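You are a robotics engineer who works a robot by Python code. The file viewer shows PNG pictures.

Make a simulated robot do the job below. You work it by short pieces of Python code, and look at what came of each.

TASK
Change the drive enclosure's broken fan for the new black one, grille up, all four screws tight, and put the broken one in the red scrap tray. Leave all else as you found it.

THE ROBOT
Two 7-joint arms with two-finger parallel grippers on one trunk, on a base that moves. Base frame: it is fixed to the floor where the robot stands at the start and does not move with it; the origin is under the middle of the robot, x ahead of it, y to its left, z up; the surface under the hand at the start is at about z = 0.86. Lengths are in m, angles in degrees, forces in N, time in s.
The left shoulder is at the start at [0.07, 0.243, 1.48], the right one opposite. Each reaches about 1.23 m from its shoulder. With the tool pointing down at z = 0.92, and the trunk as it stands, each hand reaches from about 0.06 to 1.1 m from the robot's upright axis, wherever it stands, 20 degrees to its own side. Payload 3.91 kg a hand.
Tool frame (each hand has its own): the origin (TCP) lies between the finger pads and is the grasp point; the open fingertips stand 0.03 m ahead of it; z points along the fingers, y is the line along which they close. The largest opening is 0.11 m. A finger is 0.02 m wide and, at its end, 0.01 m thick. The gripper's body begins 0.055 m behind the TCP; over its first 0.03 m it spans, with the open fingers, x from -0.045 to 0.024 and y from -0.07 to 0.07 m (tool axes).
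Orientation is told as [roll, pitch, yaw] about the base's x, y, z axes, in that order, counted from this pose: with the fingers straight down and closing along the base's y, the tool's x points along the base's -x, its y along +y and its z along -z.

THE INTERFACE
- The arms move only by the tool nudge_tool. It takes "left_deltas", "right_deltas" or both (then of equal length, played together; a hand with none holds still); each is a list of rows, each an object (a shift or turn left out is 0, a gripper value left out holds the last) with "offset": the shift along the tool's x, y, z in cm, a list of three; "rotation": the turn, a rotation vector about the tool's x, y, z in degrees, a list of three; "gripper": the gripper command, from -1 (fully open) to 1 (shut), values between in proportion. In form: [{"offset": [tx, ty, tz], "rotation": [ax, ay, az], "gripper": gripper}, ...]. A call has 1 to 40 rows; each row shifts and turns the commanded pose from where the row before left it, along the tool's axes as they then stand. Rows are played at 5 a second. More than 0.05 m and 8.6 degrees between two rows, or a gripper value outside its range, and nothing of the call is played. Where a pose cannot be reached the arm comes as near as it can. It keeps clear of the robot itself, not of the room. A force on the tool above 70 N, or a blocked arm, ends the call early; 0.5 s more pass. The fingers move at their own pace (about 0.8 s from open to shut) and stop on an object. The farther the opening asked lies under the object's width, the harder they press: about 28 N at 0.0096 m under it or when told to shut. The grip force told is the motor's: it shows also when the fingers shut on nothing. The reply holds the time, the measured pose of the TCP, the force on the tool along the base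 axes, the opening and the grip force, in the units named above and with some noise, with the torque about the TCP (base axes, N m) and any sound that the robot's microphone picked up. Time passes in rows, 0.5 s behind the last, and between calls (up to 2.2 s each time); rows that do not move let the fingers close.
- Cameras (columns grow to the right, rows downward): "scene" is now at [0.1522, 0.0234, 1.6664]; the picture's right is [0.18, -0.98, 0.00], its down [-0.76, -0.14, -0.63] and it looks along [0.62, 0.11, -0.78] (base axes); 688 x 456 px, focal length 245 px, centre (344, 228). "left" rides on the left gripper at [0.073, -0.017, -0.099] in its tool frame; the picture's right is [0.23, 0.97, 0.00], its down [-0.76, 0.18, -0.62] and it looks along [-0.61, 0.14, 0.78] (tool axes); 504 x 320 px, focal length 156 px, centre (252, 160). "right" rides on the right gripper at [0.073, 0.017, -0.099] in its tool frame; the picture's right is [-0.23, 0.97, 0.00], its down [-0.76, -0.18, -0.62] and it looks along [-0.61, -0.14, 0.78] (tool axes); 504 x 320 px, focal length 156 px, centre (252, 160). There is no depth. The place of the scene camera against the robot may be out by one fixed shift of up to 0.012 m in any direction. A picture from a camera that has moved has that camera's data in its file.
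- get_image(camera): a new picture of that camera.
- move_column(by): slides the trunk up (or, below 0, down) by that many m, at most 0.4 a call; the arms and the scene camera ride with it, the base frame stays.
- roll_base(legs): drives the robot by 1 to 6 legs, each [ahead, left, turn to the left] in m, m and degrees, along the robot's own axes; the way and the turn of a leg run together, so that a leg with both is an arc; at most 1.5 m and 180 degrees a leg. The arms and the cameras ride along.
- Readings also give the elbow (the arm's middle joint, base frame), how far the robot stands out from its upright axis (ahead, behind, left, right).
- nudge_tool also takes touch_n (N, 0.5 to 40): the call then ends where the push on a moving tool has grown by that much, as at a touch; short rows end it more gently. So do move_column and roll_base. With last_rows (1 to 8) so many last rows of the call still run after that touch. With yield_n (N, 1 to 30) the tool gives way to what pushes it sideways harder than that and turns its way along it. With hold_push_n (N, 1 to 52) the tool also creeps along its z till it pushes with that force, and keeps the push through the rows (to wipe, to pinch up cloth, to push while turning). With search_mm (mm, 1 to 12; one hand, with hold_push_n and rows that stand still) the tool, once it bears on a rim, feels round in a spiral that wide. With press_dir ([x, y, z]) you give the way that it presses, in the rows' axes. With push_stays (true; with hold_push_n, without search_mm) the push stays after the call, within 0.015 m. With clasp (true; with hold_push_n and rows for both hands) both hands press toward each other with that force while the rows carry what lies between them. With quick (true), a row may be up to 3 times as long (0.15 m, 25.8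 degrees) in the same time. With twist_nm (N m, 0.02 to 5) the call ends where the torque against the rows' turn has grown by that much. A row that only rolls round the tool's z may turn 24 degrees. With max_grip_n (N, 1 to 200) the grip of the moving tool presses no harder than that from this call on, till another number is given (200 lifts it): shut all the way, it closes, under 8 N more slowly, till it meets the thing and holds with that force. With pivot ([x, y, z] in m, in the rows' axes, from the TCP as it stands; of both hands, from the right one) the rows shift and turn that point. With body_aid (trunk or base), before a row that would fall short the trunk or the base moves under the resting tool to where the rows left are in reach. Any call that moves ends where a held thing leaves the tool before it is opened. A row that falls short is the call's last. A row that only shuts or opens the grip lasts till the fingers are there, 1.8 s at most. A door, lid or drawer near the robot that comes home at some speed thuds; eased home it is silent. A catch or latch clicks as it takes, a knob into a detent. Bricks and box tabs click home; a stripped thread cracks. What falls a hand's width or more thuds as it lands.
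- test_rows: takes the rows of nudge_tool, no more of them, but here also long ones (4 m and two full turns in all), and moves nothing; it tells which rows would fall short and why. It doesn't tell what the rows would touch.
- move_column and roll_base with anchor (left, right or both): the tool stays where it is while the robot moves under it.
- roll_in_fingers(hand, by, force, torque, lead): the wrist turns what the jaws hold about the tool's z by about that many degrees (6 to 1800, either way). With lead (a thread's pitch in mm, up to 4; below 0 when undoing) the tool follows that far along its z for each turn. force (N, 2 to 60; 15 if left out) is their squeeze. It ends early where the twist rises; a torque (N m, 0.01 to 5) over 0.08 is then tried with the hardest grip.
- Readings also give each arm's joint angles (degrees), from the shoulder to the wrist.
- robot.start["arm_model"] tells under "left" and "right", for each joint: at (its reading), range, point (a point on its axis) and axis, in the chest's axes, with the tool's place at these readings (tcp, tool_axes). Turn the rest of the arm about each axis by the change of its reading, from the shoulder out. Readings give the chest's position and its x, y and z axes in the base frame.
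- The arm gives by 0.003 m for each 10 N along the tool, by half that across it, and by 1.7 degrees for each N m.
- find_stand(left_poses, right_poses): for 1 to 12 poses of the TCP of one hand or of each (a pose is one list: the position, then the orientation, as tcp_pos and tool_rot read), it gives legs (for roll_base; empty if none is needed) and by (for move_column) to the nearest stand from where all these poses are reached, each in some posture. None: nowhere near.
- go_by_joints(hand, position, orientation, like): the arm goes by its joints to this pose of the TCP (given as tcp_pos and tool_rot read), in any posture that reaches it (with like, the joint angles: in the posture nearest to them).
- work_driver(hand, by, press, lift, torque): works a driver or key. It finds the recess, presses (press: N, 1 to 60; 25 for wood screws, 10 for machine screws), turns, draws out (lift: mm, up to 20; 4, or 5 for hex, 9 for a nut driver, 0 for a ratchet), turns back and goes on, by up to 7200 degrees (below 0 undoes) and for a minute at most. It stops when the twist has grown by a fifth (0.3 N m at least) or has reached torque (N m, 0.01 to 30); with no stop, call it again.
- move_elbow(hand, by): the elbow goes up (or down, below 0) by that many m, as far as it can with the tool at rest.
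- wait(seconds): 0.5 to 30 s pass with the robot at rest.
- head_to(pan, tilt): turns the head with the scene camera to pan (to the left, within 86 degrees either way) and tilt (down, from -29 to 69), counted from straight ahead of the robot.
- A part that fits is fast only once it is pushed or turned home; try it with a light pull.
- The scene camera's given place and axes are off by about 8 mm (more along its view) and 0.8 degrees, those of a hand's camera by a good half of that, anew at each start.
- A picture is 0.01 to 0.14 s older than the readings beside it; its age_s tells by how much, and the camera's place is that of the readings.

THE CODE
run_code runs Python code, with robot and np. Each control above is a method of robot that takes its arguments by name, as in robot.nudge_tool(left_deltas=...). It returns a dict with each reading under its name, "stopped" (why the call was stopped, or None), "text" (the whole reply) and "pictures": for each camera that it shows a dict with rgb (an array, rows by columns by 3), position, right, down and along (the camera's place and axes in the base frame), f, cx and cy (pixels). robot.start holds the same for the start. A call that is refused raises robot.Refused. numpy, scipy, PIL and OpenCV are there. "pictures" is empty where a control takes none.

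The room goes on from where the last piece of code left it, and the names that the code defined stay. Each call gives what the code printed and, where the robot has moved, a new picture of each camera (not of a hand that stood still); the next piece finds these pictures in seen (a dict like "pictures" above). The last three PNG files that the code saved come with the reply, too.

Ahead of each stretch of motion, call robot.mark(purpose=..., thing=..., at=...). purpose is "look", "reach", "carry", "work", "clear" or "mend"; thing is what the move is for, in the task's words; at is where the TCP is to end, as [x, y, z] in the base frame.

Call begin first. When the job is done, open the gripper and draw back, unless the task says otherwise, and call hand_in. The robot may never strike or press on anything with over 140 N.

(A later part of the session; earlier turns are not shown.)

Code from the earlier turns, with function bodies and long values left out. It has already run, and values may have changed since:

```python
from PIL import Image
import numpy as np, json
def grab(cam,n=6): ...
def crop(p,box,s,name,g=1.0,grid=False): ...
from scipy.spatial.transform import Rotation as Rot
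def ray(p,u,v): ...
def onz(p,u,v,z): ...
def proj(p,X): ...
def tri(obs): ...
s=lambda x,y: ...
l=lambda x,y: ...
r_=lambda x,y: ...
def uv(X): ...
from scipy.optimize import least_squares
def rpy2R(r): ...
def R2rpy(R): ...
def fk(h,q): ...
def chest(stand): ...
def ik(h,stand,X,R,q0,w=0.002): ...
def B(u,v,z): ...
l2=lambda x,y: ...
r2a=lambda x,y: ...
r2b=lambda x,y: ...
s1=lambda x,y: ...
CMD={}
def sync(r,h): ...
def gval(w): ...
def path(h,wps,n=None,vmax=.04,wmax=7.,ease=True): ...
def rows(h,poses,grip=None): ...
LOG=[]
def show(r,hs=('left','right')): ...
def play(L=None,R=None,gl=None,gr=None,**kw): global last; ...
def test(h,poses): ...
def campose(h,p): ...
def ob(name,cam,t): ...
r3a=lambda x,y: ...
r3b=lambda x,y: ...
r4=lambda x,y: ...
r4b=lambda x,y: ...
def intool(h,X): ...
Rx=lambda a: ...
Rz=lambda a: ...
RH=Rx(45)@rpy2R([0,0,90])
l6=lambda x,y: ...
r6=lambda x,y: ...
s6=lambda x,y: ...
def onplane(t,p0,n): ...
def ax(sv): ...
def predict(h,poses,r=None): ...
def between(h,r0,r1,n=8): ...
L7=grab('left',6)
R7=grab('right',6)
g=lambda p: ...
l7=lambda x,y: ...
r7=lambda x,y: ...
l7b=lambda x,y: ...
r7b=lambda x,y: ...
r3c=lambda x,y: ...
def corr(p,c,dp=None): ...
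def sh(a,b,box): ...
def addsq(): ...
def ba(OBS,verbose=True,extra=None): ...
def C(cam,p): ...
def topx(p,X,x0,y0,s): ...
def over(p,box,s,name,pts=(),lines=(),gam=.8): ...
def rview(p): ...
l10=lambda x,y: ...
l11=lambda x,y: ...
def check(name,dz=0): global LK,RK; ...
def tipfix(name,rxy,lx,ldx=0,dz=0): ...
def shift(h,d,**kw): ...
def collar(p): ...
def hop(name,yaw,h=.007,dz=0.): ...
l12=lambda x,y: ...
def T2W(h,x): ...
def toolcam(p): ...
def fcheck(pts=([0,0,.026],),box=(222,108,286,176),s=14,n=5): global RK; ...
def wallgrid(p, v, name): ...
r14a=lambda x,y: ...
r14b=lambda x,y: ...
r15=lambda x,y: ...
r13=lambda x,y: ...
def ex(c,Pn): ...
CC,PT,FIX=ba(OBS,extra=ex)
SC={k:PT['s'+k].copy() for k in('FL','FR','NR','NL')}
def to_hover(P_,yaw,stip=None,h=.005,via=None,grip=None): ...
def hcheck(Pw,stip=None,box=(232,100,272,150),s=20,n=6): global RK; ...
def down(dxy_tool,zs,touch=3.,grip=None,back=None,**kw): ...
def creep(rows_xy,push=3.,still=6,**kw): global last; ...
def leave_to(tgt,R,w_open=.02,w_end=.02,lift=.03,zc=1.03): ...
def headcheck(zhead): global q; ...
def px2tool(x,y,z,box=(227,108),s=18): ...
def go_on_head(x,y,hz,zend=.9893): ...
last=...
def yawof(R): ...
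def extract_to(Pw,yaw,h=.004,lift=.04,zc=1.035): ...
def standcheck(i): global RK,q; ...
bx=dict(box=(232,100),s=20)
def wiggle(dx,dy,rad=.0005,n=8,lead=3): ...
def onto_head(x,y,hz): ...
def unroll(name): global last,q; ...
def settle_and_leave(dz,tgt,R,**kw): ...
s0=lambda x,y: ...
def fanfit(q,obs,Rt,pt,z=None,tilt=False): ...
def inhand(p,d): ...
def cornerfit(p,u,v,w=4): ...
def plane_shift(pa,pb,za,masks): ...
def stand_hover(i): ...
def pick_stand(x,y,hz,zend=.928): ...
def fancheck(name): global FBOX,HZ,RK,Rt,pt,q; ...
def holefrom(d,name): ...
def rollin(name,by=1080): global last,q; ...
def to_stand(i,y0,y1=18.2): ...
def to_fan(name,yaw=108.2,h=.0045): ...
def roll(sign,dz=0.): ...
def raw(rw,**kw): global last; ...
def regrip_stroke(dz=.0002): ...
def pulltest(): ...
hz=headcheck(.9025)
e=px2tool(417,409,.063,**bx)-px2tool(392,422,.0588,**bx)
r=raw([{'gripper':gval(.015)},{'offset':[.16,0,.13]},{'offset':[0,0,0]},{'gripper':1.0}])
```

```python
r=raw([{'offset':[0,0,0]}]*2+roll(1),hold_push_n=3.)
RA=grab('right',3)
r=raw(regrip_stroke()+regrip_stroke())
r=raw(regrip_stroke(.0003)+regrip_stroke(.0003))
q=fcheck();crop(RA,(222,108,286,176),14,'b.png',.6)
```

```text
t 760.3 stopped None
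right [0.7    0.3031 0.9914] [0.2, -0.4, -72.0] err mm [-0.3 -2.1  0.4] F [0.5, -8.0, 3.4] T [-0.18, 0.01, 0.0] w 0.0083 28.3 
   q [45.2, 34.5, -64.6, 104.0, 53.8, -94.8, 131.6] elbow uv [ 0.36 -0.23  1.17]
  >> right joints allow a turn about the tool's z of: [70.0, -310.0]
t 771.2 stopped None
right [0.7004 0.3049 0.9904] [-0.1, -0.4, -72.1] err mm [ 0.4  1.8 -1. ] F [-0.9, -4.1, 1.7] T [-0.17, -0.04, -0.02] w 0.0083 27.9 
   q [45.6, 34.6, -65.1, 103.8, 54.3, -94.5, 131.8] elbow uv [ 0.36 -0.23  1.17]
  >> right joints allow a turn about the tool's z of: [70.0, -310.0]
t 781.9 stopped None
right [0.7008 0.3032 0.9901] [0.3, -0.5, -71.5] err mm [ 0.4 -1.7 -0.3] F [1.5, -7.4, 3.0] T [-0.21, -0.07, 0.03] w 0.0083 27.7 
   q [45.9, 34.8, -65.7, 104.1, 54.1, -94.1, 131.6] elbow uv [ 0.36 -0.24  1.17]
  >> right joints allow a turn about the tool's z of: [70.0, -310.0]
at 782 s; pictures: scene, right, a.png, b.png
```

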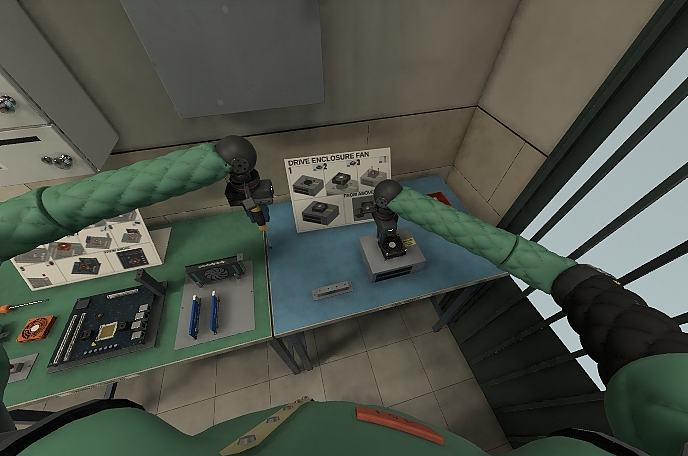

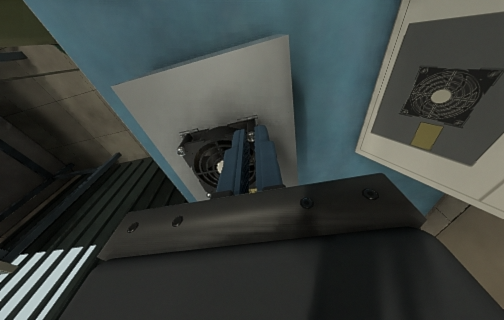

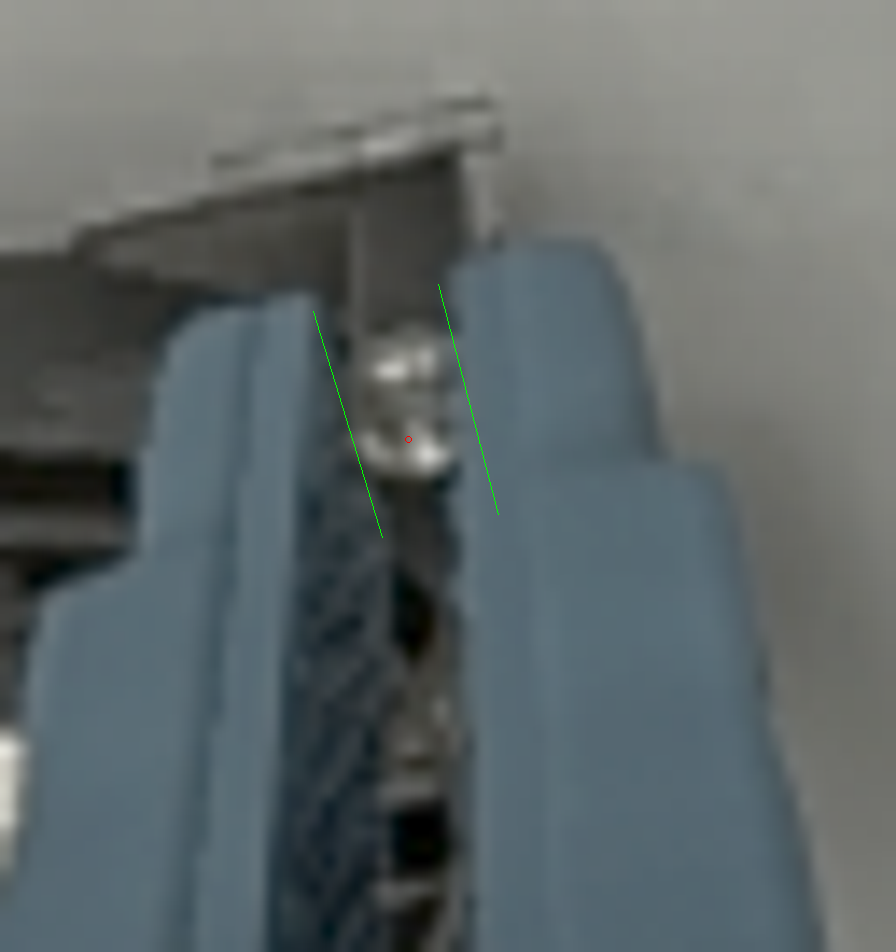

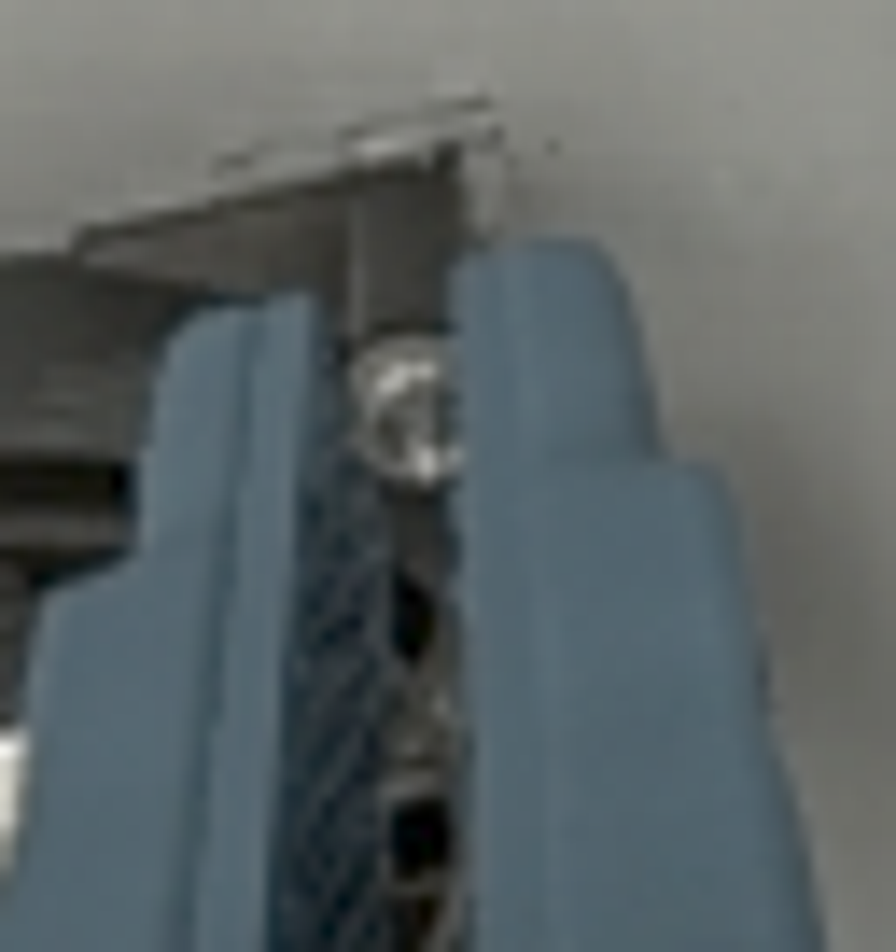

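```python
p0,R0_=CMD['right'];PW=np.array([.7117,.1406,1.0101]);RW=Rz(17.8)@RH
Y=lambda y,t:Rz(17.8)@Rx(t)@Rz(-17.8)@rpy2R([0,0,y])
pr=[(p0,R0_)]+path('right',[(p0+[0,0,.02],Y(-64,0)),([.704,.25,1.04],Y(-10,8)),([.708,.19,1.04],Y(50,25)),(PW,RW)],vmax=.03,wmax=7.9)
o=predict('right',pr);print(len(pr),o[-1],min(x[1][1] for x in o))
sync(last,'left');TIP=np.array([.006,0.0003,.1655])
RLt=rpy2R([0,0,10]);tgt=SC['FL']+[0,0,.0085]-RLt@TIP
pl=path('left',[([.665,.45,1.17],RLt),(tgt+[-.004,.015,.018],RLt),(tgt,RLt)],vmax=.036)
pl=[tuple(CMD['left'])]*(len(pr)-len(pl))+pl
for a,b in list(zip(pl,pr))[8::2]: print(a[0].round(3),b[0].round(3),(b[0]-.19*b[1][:,2]).round(3))
print(robot.test_rows(left_deltas=rows('left',pl),right_deltas=rows('right',pr))['text'])
```

```text
27 (array([ 41.9849,  51.4646, -58.2417,  92.2378, 106.6731, -73.2785, -83.152 ]), array([ 0.2386, -0.3281,  1.2232])) -0.33635102474754414
[0.62  0.678 1.159] [0.704 0.256 1.04 ] [0.71  0.233 1.228]
[0.62  0.678 1.159] [0.705 0.24  1.04 ] [0.711 0.206 1.227]
[0.62  0.678 1.159] [0.706 0.225 1.04 ] [0.713 0.177 1.224]
[0.623 0.661 1.161] [0.707 0.211 1.04 ] [0.719 0.15  1.219]
[0.634 0.594 1.167] [0.708 0.196 1.04 ] [0.728 0.124 1.215]
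[0.647 0.527 1.17 ] [0.708 0.183 1.039] [0.732 0.098 1.208]
[0.662 0.461 1.17 ] [0.709 0.17  1.034] [0.733 0.071 1.194]
[0.681 0.393 1.167] [0.71  0.158 1.026] [0.738 0.045 1.176]
[0.7   0.329 1.157] [0.711 0.146 1.016] [0.747 0.023 1.155]
[0.706 0.307 1.136] [0.712 0.141 1.01 ] [0.753 0.013 1.144]
every row is in reach
at 782 s; pictures: scene
```

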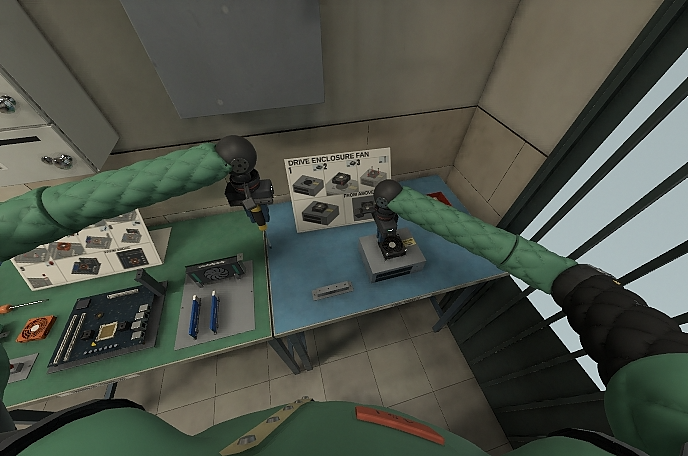

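```python
robot.mark(purpose='reach',thing='far left screw of the new fan',at=[float(x) for x in tgt])
gr=[gval(.018)]*4+list(np.linspace(gval(.018),gval(.085),12))+[None]*(len(pr)-16)
r=play(L=pl,R=pr,gr=gr)
R40=grab('right',8);L40=grab('left',5)
print(collar(L40))
over(C('right',R40),(150,0,340,175),6,'a.png',pts=list(SC.values())+[PT[k] for k in('boxNR','boxFR','lab1','lab2','lab3','lab4')],gam=.7)
over(C('right',R40),(215,105,295,170),15,'b.png',pts=list(SC.values()),gam=.6)
```

```text
t 789.5 stopped None
left [0.7069 0.3068 1.1369] [0.1, 0.0, 9.9] err mm [0.9 0.1 0.5] F [0.4, -0.5, -0.5] T [-0.01, 0.02, 0.03] w 0.029 28.0 
   q [64.0, 17.7, -74.6, 99.9, 66.0, -100.2, 86.3] elbow uv [0.76 0.58 1.26]
right [0.7103 0.1441 1.0082] [0.1, -45.3, 107.3] err mm [-1.4  3.5 -1.9] F [-0.1, -0.5, 0.5] T [-0.02, -0.02, 0.03] w 0.0848 0.0 
   q [40.1, 52.1, -56.3, 94.6, 105.9, -72.7, -81.9] elbow uv [ 0.23 -0.33  1.22]
  >> left joints allow a turn about the tool's z of: [260.0, -90.0]
  >> right joints allow a turn about the tool's z of: [260.0, -90.0]
(110.18, 258.23)
at 790 s; pictures: scene, right, left, a.png, b.png
```

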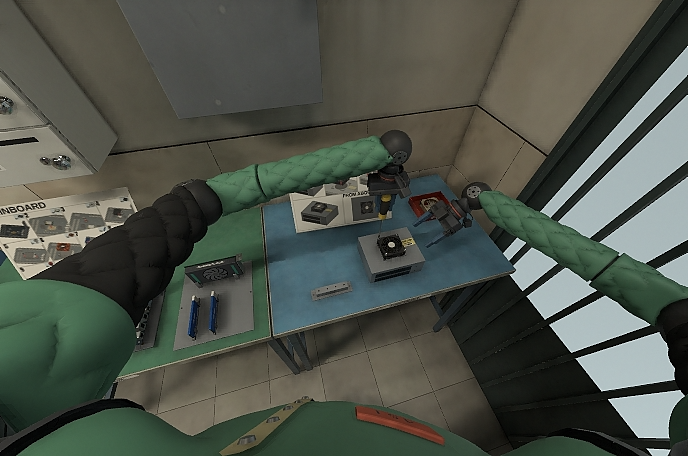

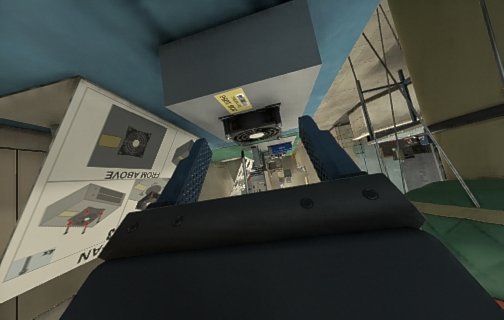

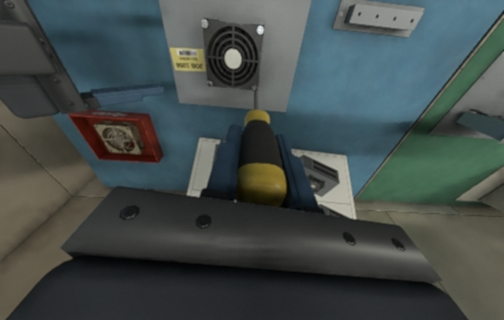

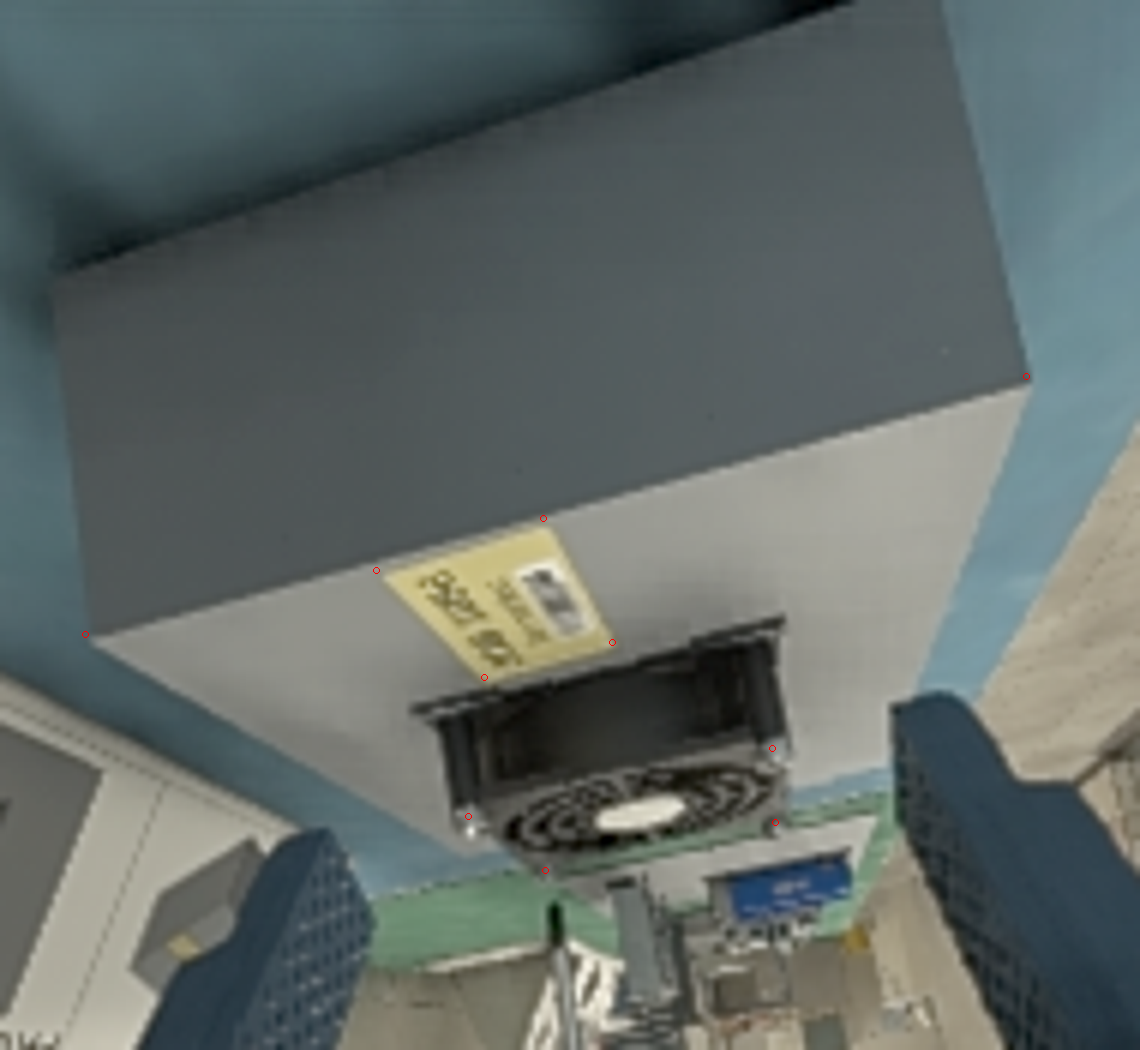

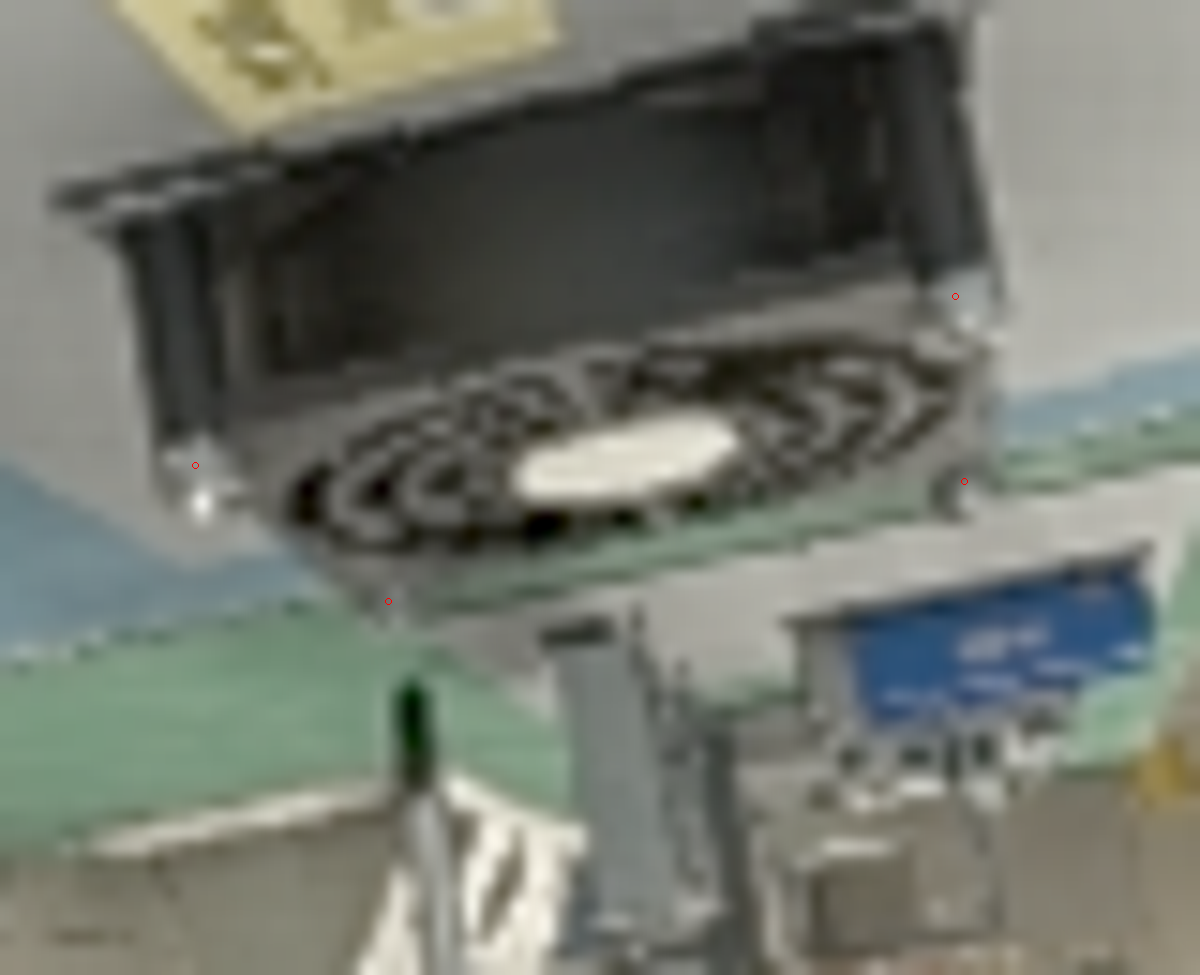

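```python
ob_={'boxNR':(1031,381),'boxFR':(91,640),'lab1':(548,523),'lab2':(383,575),'lab3':(487,682),'lab4':(614,645)}
def pnp(p,cam,o):
    def mk(x): return corr(p,CC[cam]+np.r_[0,0,0,x[3:]],x[:3])
    def f(x): return np.r_[np.concatenate([proj(mk(x),PT[n])-np.array(v) for n,v in o.items()])/.3,x[:3]/.0012,x[3:]/np.radians(.1)]
    s_=least_squares(f,np.zeros(6),x_scale=.001);print((s_.x[:3]*1000).round(1),(s_.fun[:-6]*.3).round(2));return mk(s_.x)
RF=pnp(R40,'right',{n:(150+x/6,y/6) for n,(x,y) in ob_.items()})
R7_old=R7;R7=R40
check('FL',dz=.0015)
```

```text
[ 0.8 -0.3 -0.7] [-0.06  0.15 -0.06 -0.21  0.02  0.02 -0.34  0.02  0.2  -0.27  0.31  0.19]
right cam drift [0.001 0.001]
at 790 s; pictures: b.png, a.png
```

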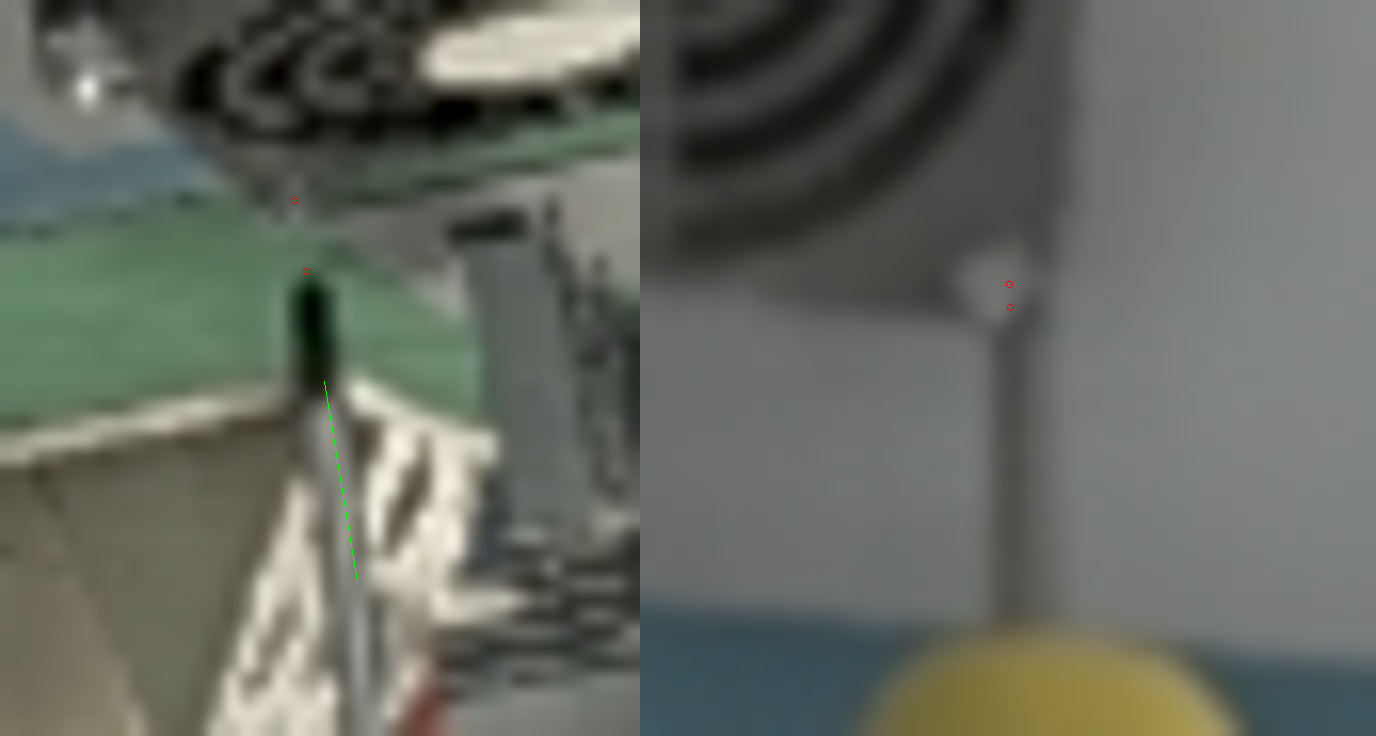

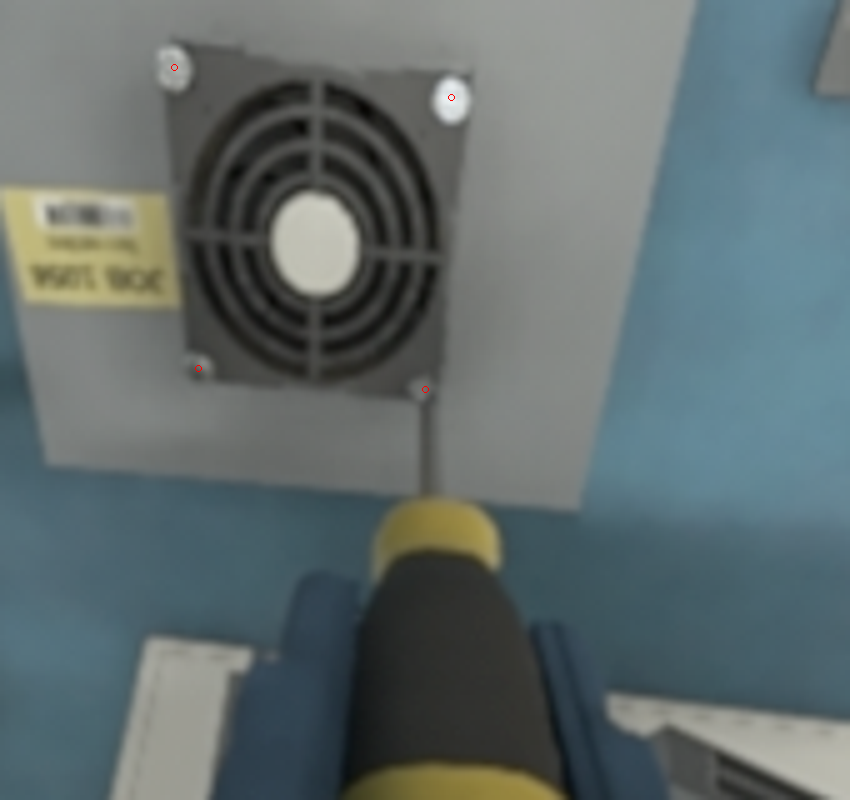

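```python
r=shift('left',[.0002,-.0012,-.001])
robot.mark(purpose='work',thing='far left screw of the new fan',at=[.706,.305,1.129])
r=robot.work_driver(hand='left',by=1440,press=12,lift=4);last=r;LOG.append(r)
show(r,['left']);sync(r,'left')
check('FL');print(collar(LK))
```

```text
t 790.0 stopped None
left [0.7079 0.3054 1.1352] [0.1, 0.0, 9.9] err mm [ 1.7 -0.1 -0.2] F [-0.5, 0.0, -0.3] T [-0.01, -0.01, 0.01] w 0.029 27.7 
   q [64.0, 17.5, -74.7, 99.7, 65.9, -100.1, 86.3] elbow uv [0.76 0.58 1.26]
  >> left joints allow a turn about the tool's z of: [260.0, -90.0]
t 837.0 stopped the twist has grown
left [0.7013 0.3047 1.1273] [-0.5, -2.8, 170.2] err mm [-4.9 -0.8 -8.1] F [-0.5, 0.5, -1.2] T [0.01, 0.03, -0.02] w 0.029 27.7 
   q [77.8, 18.5, -92.3, 98.9, 79.6, -86.9, -109.0] elbow uv [0.79 0.57 1.37]
  >> turned: 686.0
  >> stopped: the twist has grown
right cam drift [0.957 0.408]
(110.43, 258.62)
at 837 s; pictures: scene, left, b.png, a.png
```

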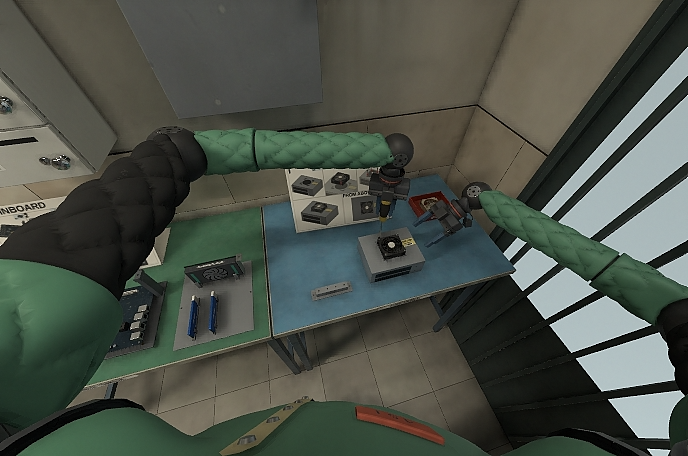

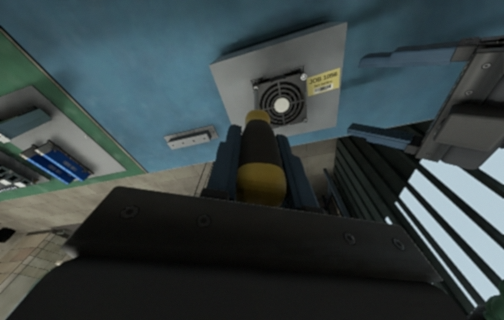

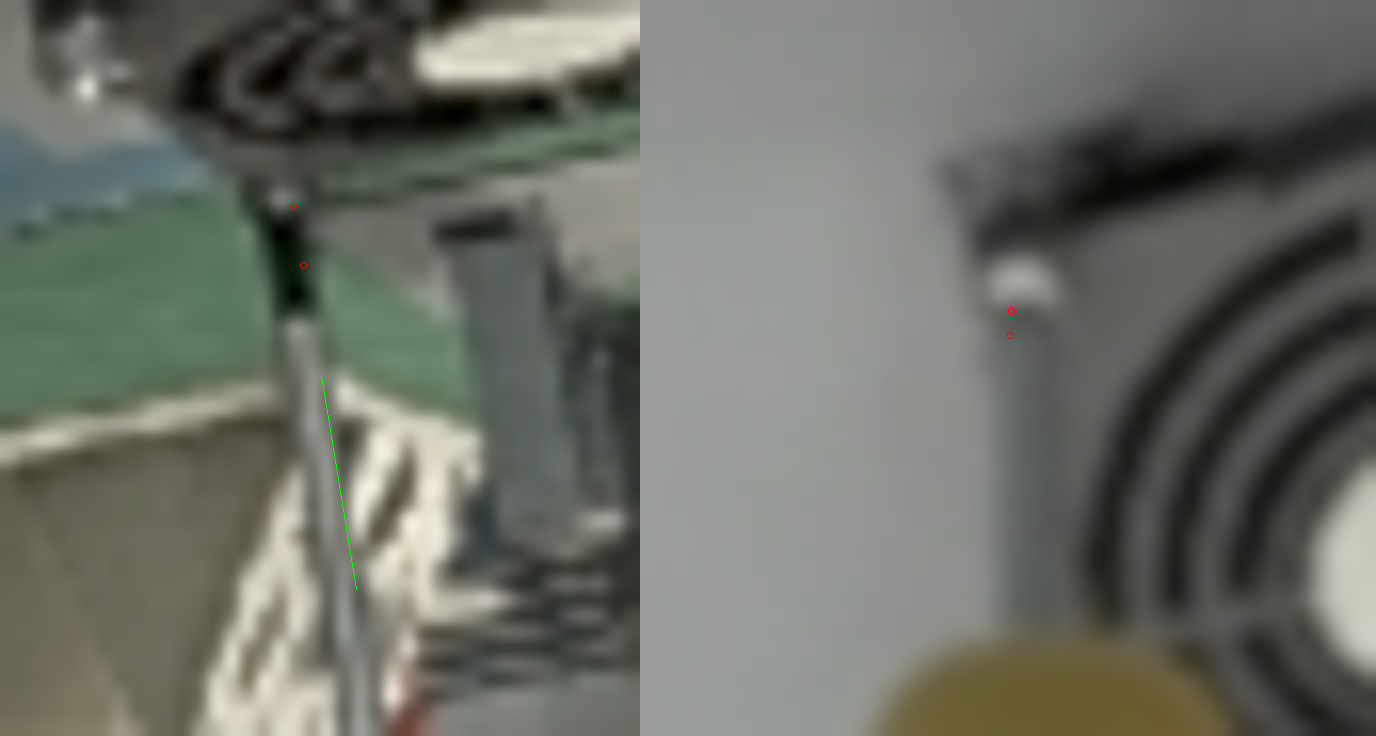

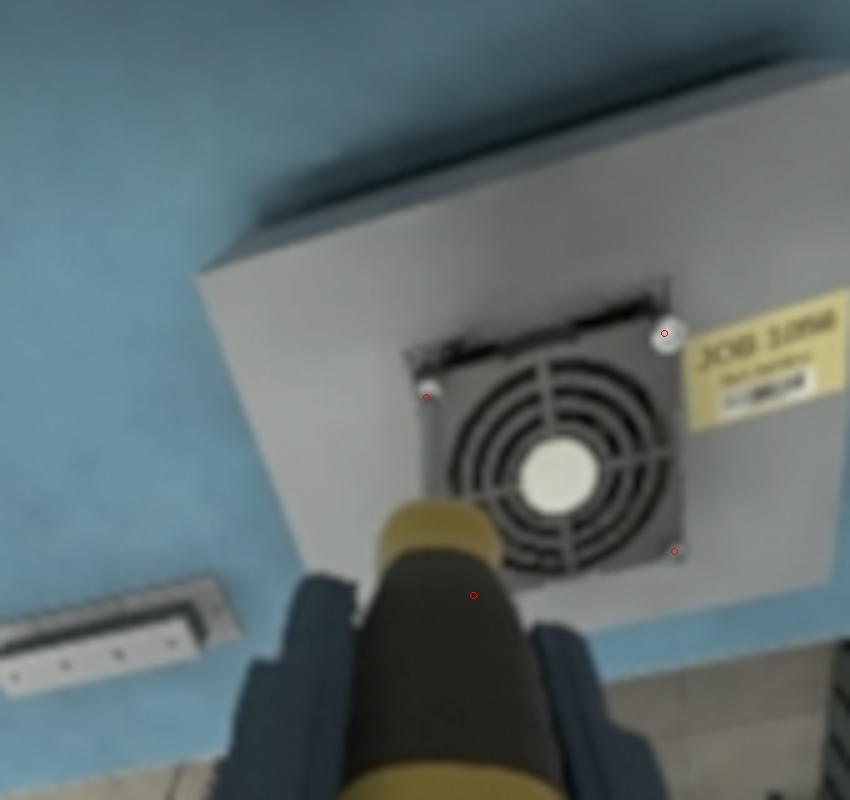

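```python
y_0=last['left_tool_rot'][2]
rw=[{'offset':[0,0,0]}]*6+[{'rotation':[0,0,1.5]}]*24
r=robot.nudge_tool(left_deltas=rw,hold_push_n=16,twist_nm=.45,pivot=[.0065,.001,.1655]);last=r;LOG.append(r)
show(r,['left']);sync(r,'left');print('turned',y_0-r['left_tool_rot'][2])
```

```text
t 844.9 stopped None
left [0.7006 0.3067 1.1263] [0.9, -2.2, 134.7] err mm [-0.7  2.  -1. ] F [-0.4, 0.0, 15.2] T [0.05, -0.03, 0.38] w 0.029 28.3 
   q [78.8, 18.7, -93.5, 98.8, 79.9, -85.7, -144.5] elbow uv [0.8  0.58 1.38]
  >> left joints allow a turn about the tool's z of: [20.0, -330.0]
turned 35.5
at 845 s; pictures: scene, left
```

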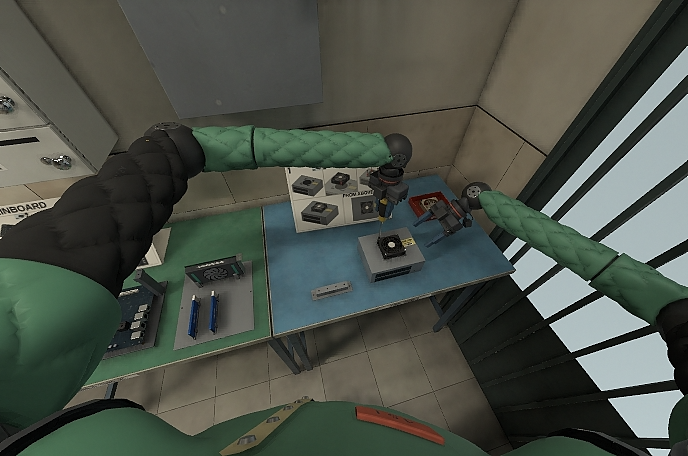

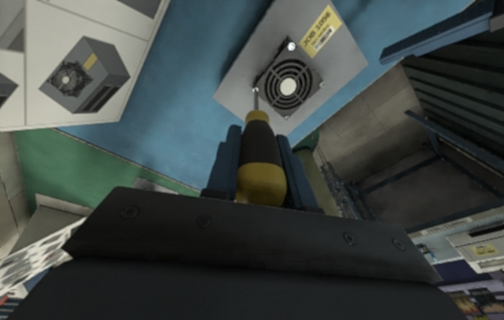

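```python
print(collar(grab('left',3)))
for k in range(2):
    y_0=last['left_tool_rot'][2]
    rw=[{'rotation':[0,0,1.]}]*4+[{'offset':[0,0,0]}]*3
    r=robot.nudge_tool(left_deltas=rw,hold_push_n=16,twist_nm=.2,pivot=[.0065,.001,.1655]);last=r;LOG.append(r)
    show(r,['left']);sync(r,'left');print('turned',y_0-r['left_tool_rot'][2])
    if r['stopped'] or r['left_torque'][2]>.5: break
```

```text
(110.79, 257.51)
t 846.4 stopped None
left [0.7035 0.3067 1.1269] [1.2, -2.2, 130.5] err mm [2.9 0.  0.6] F [-0.2, 2.3, 15.5] T [0.1, 0.04, 0.24] w 0.029 27.8 
   q [78.9, 18.7, -93.6, 98.6, 80.2, -85.6, -149.0] elbow uv [0.8  0.58 1.38]
  >> left joints allow a turn about the tool's z of: [20.0, -330.0]
turned 4.199999999999989
t 847.5 stopped stopped in row 3 (left hand): the torque grew by the amount asked; the commanded pose is now the measured one
left [0.7026 0.3065 1.1266] [1.1, -2.6, 129.2] err mm [-0.9 -0.2 -0.3] F [-0.2, 0.3, -1.7] T [0.02, -0.02, 0.01] w 0.029 28.4 
   q [79.1, 18.6, -93.7, 98.7, 80.4, -86.0, -150.0] elbow uv [0.8  0.57 1.38]
  >> left joints allow a turn about the tool's z of: [20.0, -330.0]
  >> stopped in row 3 (left hand): the torque grew by the amount asked; the commanded pose is now the measured one
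turned 1.3000000000000114
at 847 s; pictures: scene, left
```

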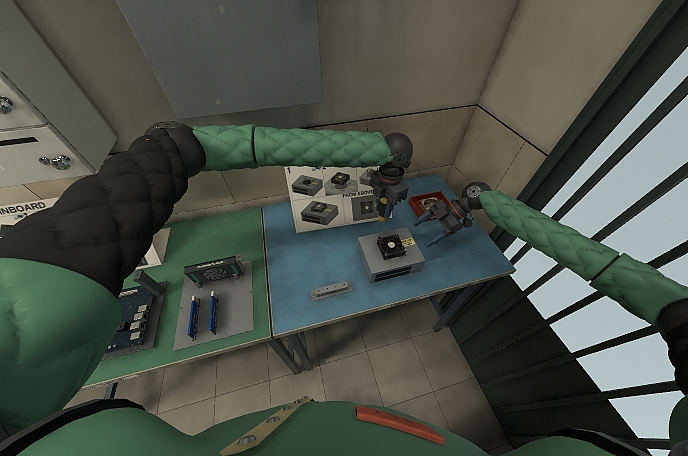

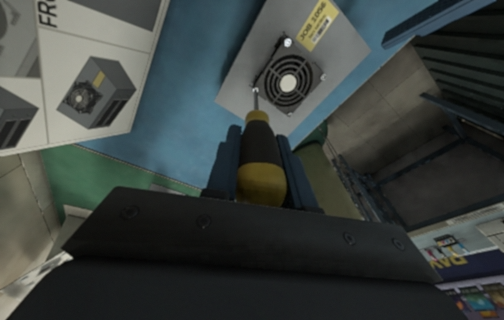

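```python
L41=grab('left',5)
ims=[crop(p,(222,100,300,215),5,'a.png',.7) for p in(L7,L40,LK,L41)]
im=Image.new('RGB',(sum(i.width for i in ims),ims[0].height))
for k,i in enumerate(ims): im.paste(i,(k*i.width,0))
im.save('a.png')
crop(grab('scene',4),(365,170,420,265),10,'b.png',.7)
```

```text
at 847 s; pictures: a.png, b.png
```

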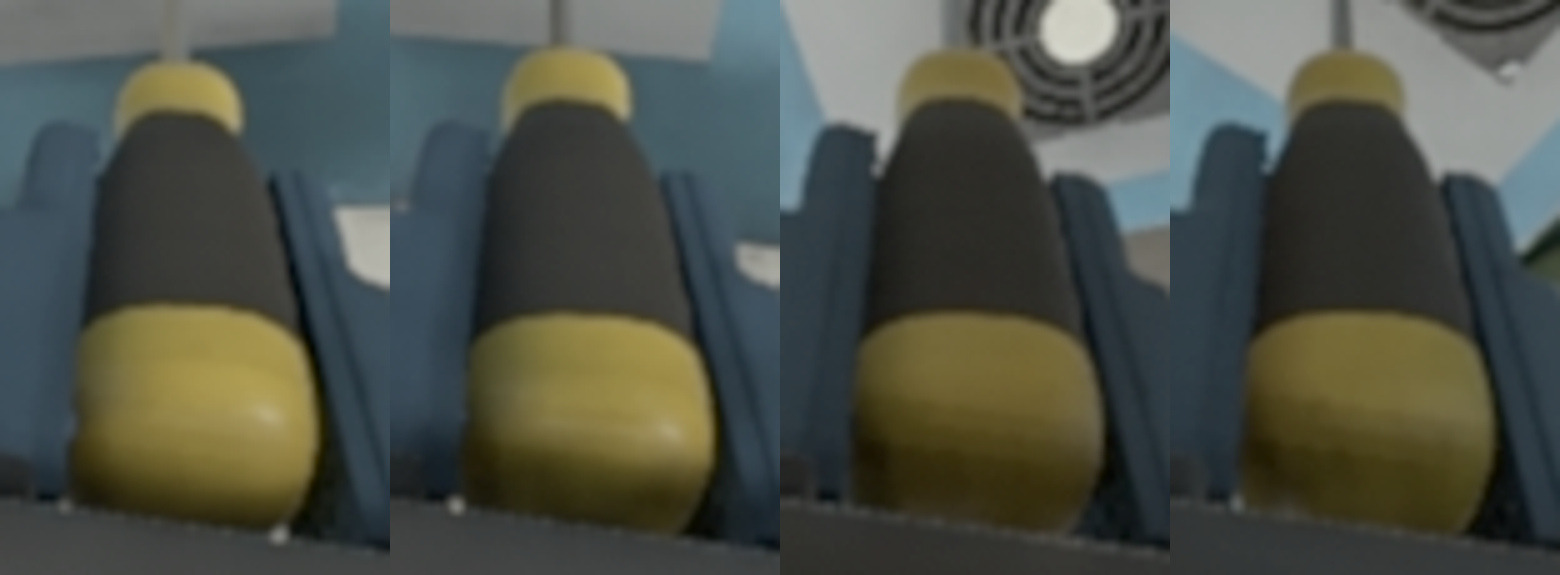

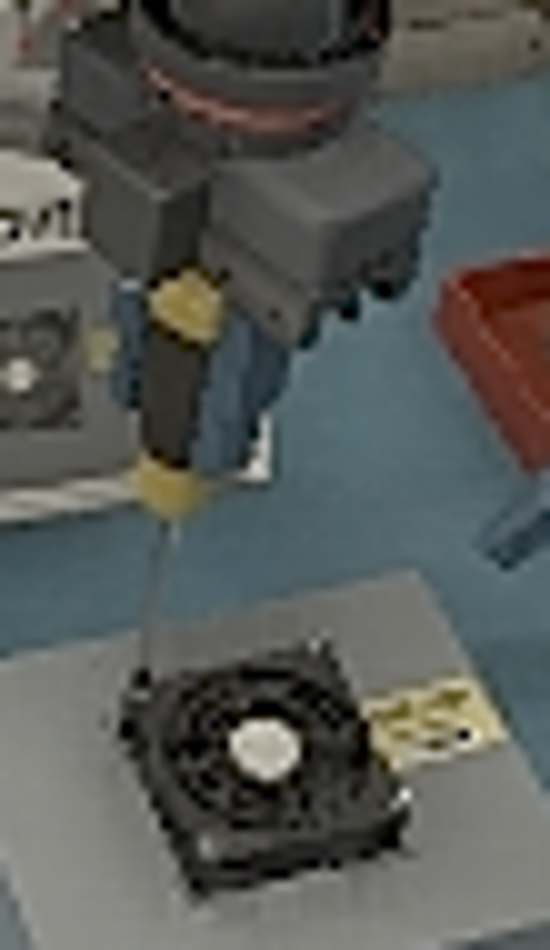

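```python
y_0=last['left_tool_rot'][2]
rw=[{'offset':[0,0,0]}]*4+[{'rotation':[0,0,1.]}]*15
r=robot.nudge_tool(left_deltas=rw,hold_push_n=20,twist_nm=.55,pivot=[.0065,.001,.1655]);last=r;LOG.append(r)
show(r,['left']);sync(r,'left');print('turned',y_0-r['left_tool_rot'][2])
```

```text
t 854.3 stopped None
left [0.704  0.3072 1.1266] [1.6, -1.7, 114.9] err mm [1.4 0.7 0. ] F [-0.1, -1.1, 17.0] T [-0.02, -0.02, 0.4] w 0.0291 28.4 
   q [79.2, 18.7, -94.0, 98.5, 80.3, -85.2, -164.6] elbow uv [0.8  0.58 1.38]
  >> left joints allow a turn about the tool's z of: [0.0, -350.0]
turned 14.299999999999983
at 854 s; pictures: scene, left
```

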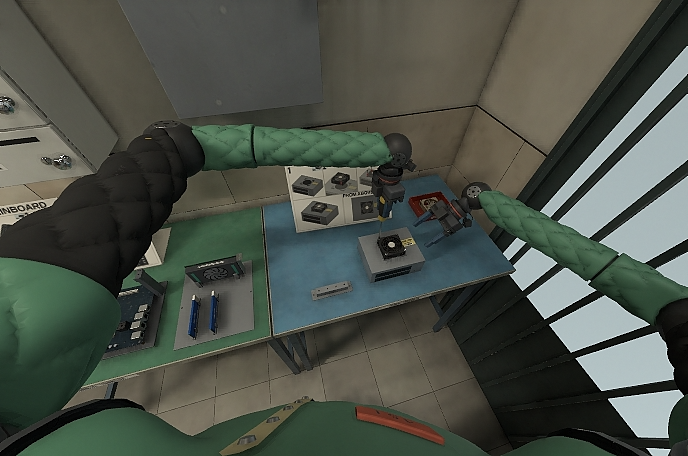

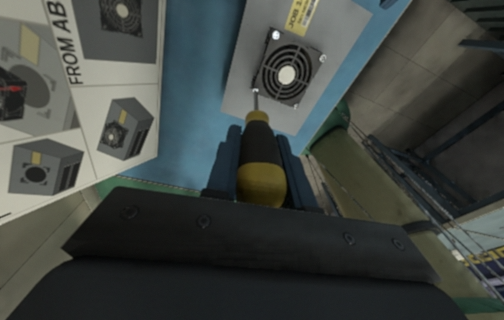

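```python
tips=[]
for r in LOG[-5:]:
    Rt=rpy2R(r['left_tool_rot']);t_=Rt.T@(np.r_[SC['FL'][:2],.9605]-r['left_tcp_pos']);tips.append(t_);print((t_*1000).round(1),r['left_torque'],[l for l in r['text'].split('\n') if 'sound' in l or 'hear' in l])
print(np.mean(tips,0))
print(set(k for r in LOG for k in r.keys()))
```

```text
[  6.7   0.5 166.7] [0.01, 0.03, -0.02] []
[  6.6  -1.7 165.7] [0.05, -0.03, 0.38] []
[  4.8  -0.4 166.4] [0.1, 0.04, 0.24] []
[  6.4  -0.9 166. ] [0.02, -0.02, 0.01] []
[  4.4  -0.6 166.1] [-0.02, -0.02, 0.4] []
[ 0.0058 -0.0006  0.1662]
{'left_tcp_pos', 'right_grip_width', 'right_grip_force', 'left_grip_width', 'left_grip_force', 'right_joint angles', 'right_tcp_pos', 'stopped in row 10 (right hand)', 'left_joint angles', 'a touch in row 12; it went on from row 14', 'a touch in row 3; it went on from row 8', 'robot x, y, heading', 'left_mean force', 'text', 'a touch in row 10; it went on from row 13', 'trunk travel left (down, up)', 'chest position', 'right_ft_force', 'a touch in row 7; it went on from row 13', 'right_torque', 'pictures', 'strokes', 'head pan, tilt', 'fingers rolled', 'stands out', 'stopped in row 3 (left hand)', 't', 'turned', 'right_tool_rot', 'left_elbow', 'stopped in row 5 (right hand)', 'left_ft_force', 'chest axes', 'left_torque', "right joints allow a turn about the tool's z of", 'left_tool_rot', 'stopped in row 9 (right hand)', "left joints allow a turn about the tool's z of", 'right_mean force', 'right_elbow', 'stopped'}
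at 854 s; pictures: none, as the robot has not moved
```

```python
import inspect
TIP=np.array([.0058,-.0002,.166])
def hop2(name,yaw0,yaw1,h=.007,dz=0.,lift=.009):
    p0,R0_=CMD['left'];t0=p0+R0_@TIP;t1=SC[name]+[0,0,h+dz]
    lean=Rot.from_matrix(R0_@rpy2R([0,0,yaw0]).T).as_rotvec()
    poses=[(p0+[0,0,lift*.4],Rz(1.5)@R0_ if abs(Rz(90)[1,0]-1)<1e-6 else R0_),(p0+[0,0,lift],Rz(2.0)@R0_)]
    ta=poses[-1][0]+poses[-1][1]@TIP;y0=yaw0+2
    N=int(max(abs(yaw1-y0)/8.2,np.linalg.norm(t1-ta)/.012,4))+3
    w=np.ones(N);w[0]=.5;w[-1]=.3;w[-2]=.7;s=np.cumsum(w)/w.sum()
    for a in s:
        R=Rot.from_rotvec(lean*(1-a)).as_matrix()@rpy2R([0,0,y0+(yaw1-y0)*a])
        t=ta+(t1-ta)*a;t[2]+=.012*np.sin(np.pi*a)**.7 if a<1-1e-9 else 0
        poses.append((t-R@TIP,R))
    return poses
print(Rz(90).round(2))
P=hop2('NR',-245.1,10,dz=.0015)
print(len(P))
pr=predict('left',P)
for (p,R),(q,e) in list(zip(P,pr))[::4]+[(P[-1],pr[-1])]:
    print(p.round(4),(p+R@TIP).round(4),np.round(R2rpy(R),1),q.round(0),e.round(2))
print(robot.test_rows(left_deltas=rows('left',P))['text'])
```

```text
[[ 0. -1.  0.]
 [ 1.  0.  0.]
 [ 0.  0.  1.]]
35
[0.704  0.3072 1.1302] [0.7004 0.3044 0.9642] [  1.6  -1.7 116.4] [  79.   19.  -94.   97.   81.  -85. -164.] [0.8  0.57 1.38]
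[0.6982 0.2989 1.1403] [0.6968 0.2974 0.9742] [  0.8  -2.  137. ] [  79.   18.  -92.   98.   80.  -86. -143.] [0.8  0.56 1.38]
[0.6902 0.285  1.1444] [0.691  0.2861 0.9783] [ -0.4  -1.8 169.2] [  77.   17.  -91.   98.   79.  -88. -110.] [0.79 0.55 1.37]
[0.684  0.2709 1.1469] [0.6852 0.2748 0.9809] [  -1.1   -1.1 -158.7] [ 76.  16. -89.  98.  78. -90. -77.] [0.79 0.54 1.35]
[0.6794 0.2574 1.1481] [0.6793 0.2636 0.9821] [  -1.2   -0.3 -126.6] [ 74.  15. -87.  98.  76. -92. -44.] [0.78 0.53 1.34]
[0.6759 0.2455 1.148 ] [0.6735 0.2523 0.982 ] [ -0.9   0.3 -94.4] [ 72.  13. -84.  98.  74. -94. -12.] [0.78 0.52 1.32]
[0.6724 0.2353 1.1466] [0.6677 0.241  0.9806] [ -0.4   0.5 -62.3] [ 70.  12. -82.  97.  71. -96.  20.] [0.77 0.51 1.3 ]
[0.668  0.2266 1.1438] [0.6619 0.2298 0.9778] [ -0.1   0.4 -30.2] [ 67.  11. -79.  97.  68. -98.  52.] [0.76 0.51 1.28]
[0.6621 0.2188 1.1392] [0.6561 0.2185 0.9732] [0.  0.1 2. ] [  63.   10.  -76.   97.   65. -101.   83.] [0.74 0.5  1.25]
[0.6603 0.2169 1.1369] [0.6546 0.2157 0.9709] [ 0.  0. 10.] [  62.    9.  -75.   97.   64. -102.   91.] [0.74 0.5  1.24]
every row is in reach
at 854 s; pictures: scene
```

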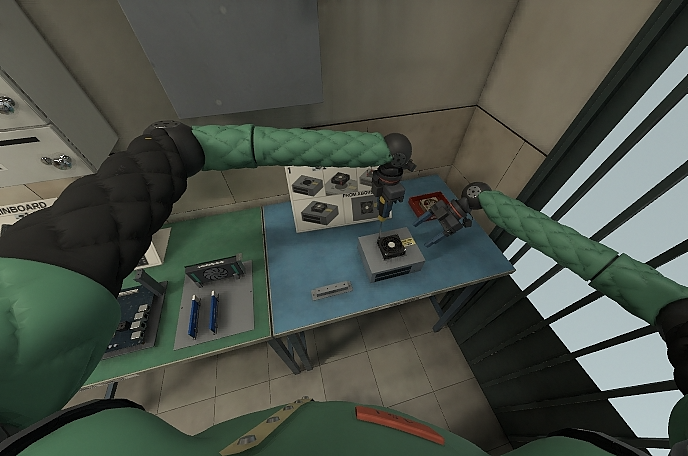

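```python
P=hop2('NR',-245.1,10,dz=.004,lift=.013)
robot.mark(purpose='reach',thing='near right screw of the new fan',at=[float(x) for x in P[-1][0]])
r=play(L=P)
check('NR',.004)
```

```text
t 862.5 stopped None
left [0.659  0.2168 1.1297] [0.0, -0.1, 9.1] err mm [-1.3 -0.1 -9.7] F [0.7, 0.4, 1.0] T [-0.16, -0.23, 0.01] w 0.0291 28.2 
   q [64.1, 9.8, -77.8, 98.6, 64.8, -100.2, 92.7] elbow uv [0.75 0.51 1.25]
  >> left joints allow a turn about the tool's z of: [270.0, -90.0]
right cam drift [0.375 0.428]
at 863 s; pictures: scene, left, b.png, a.png
```

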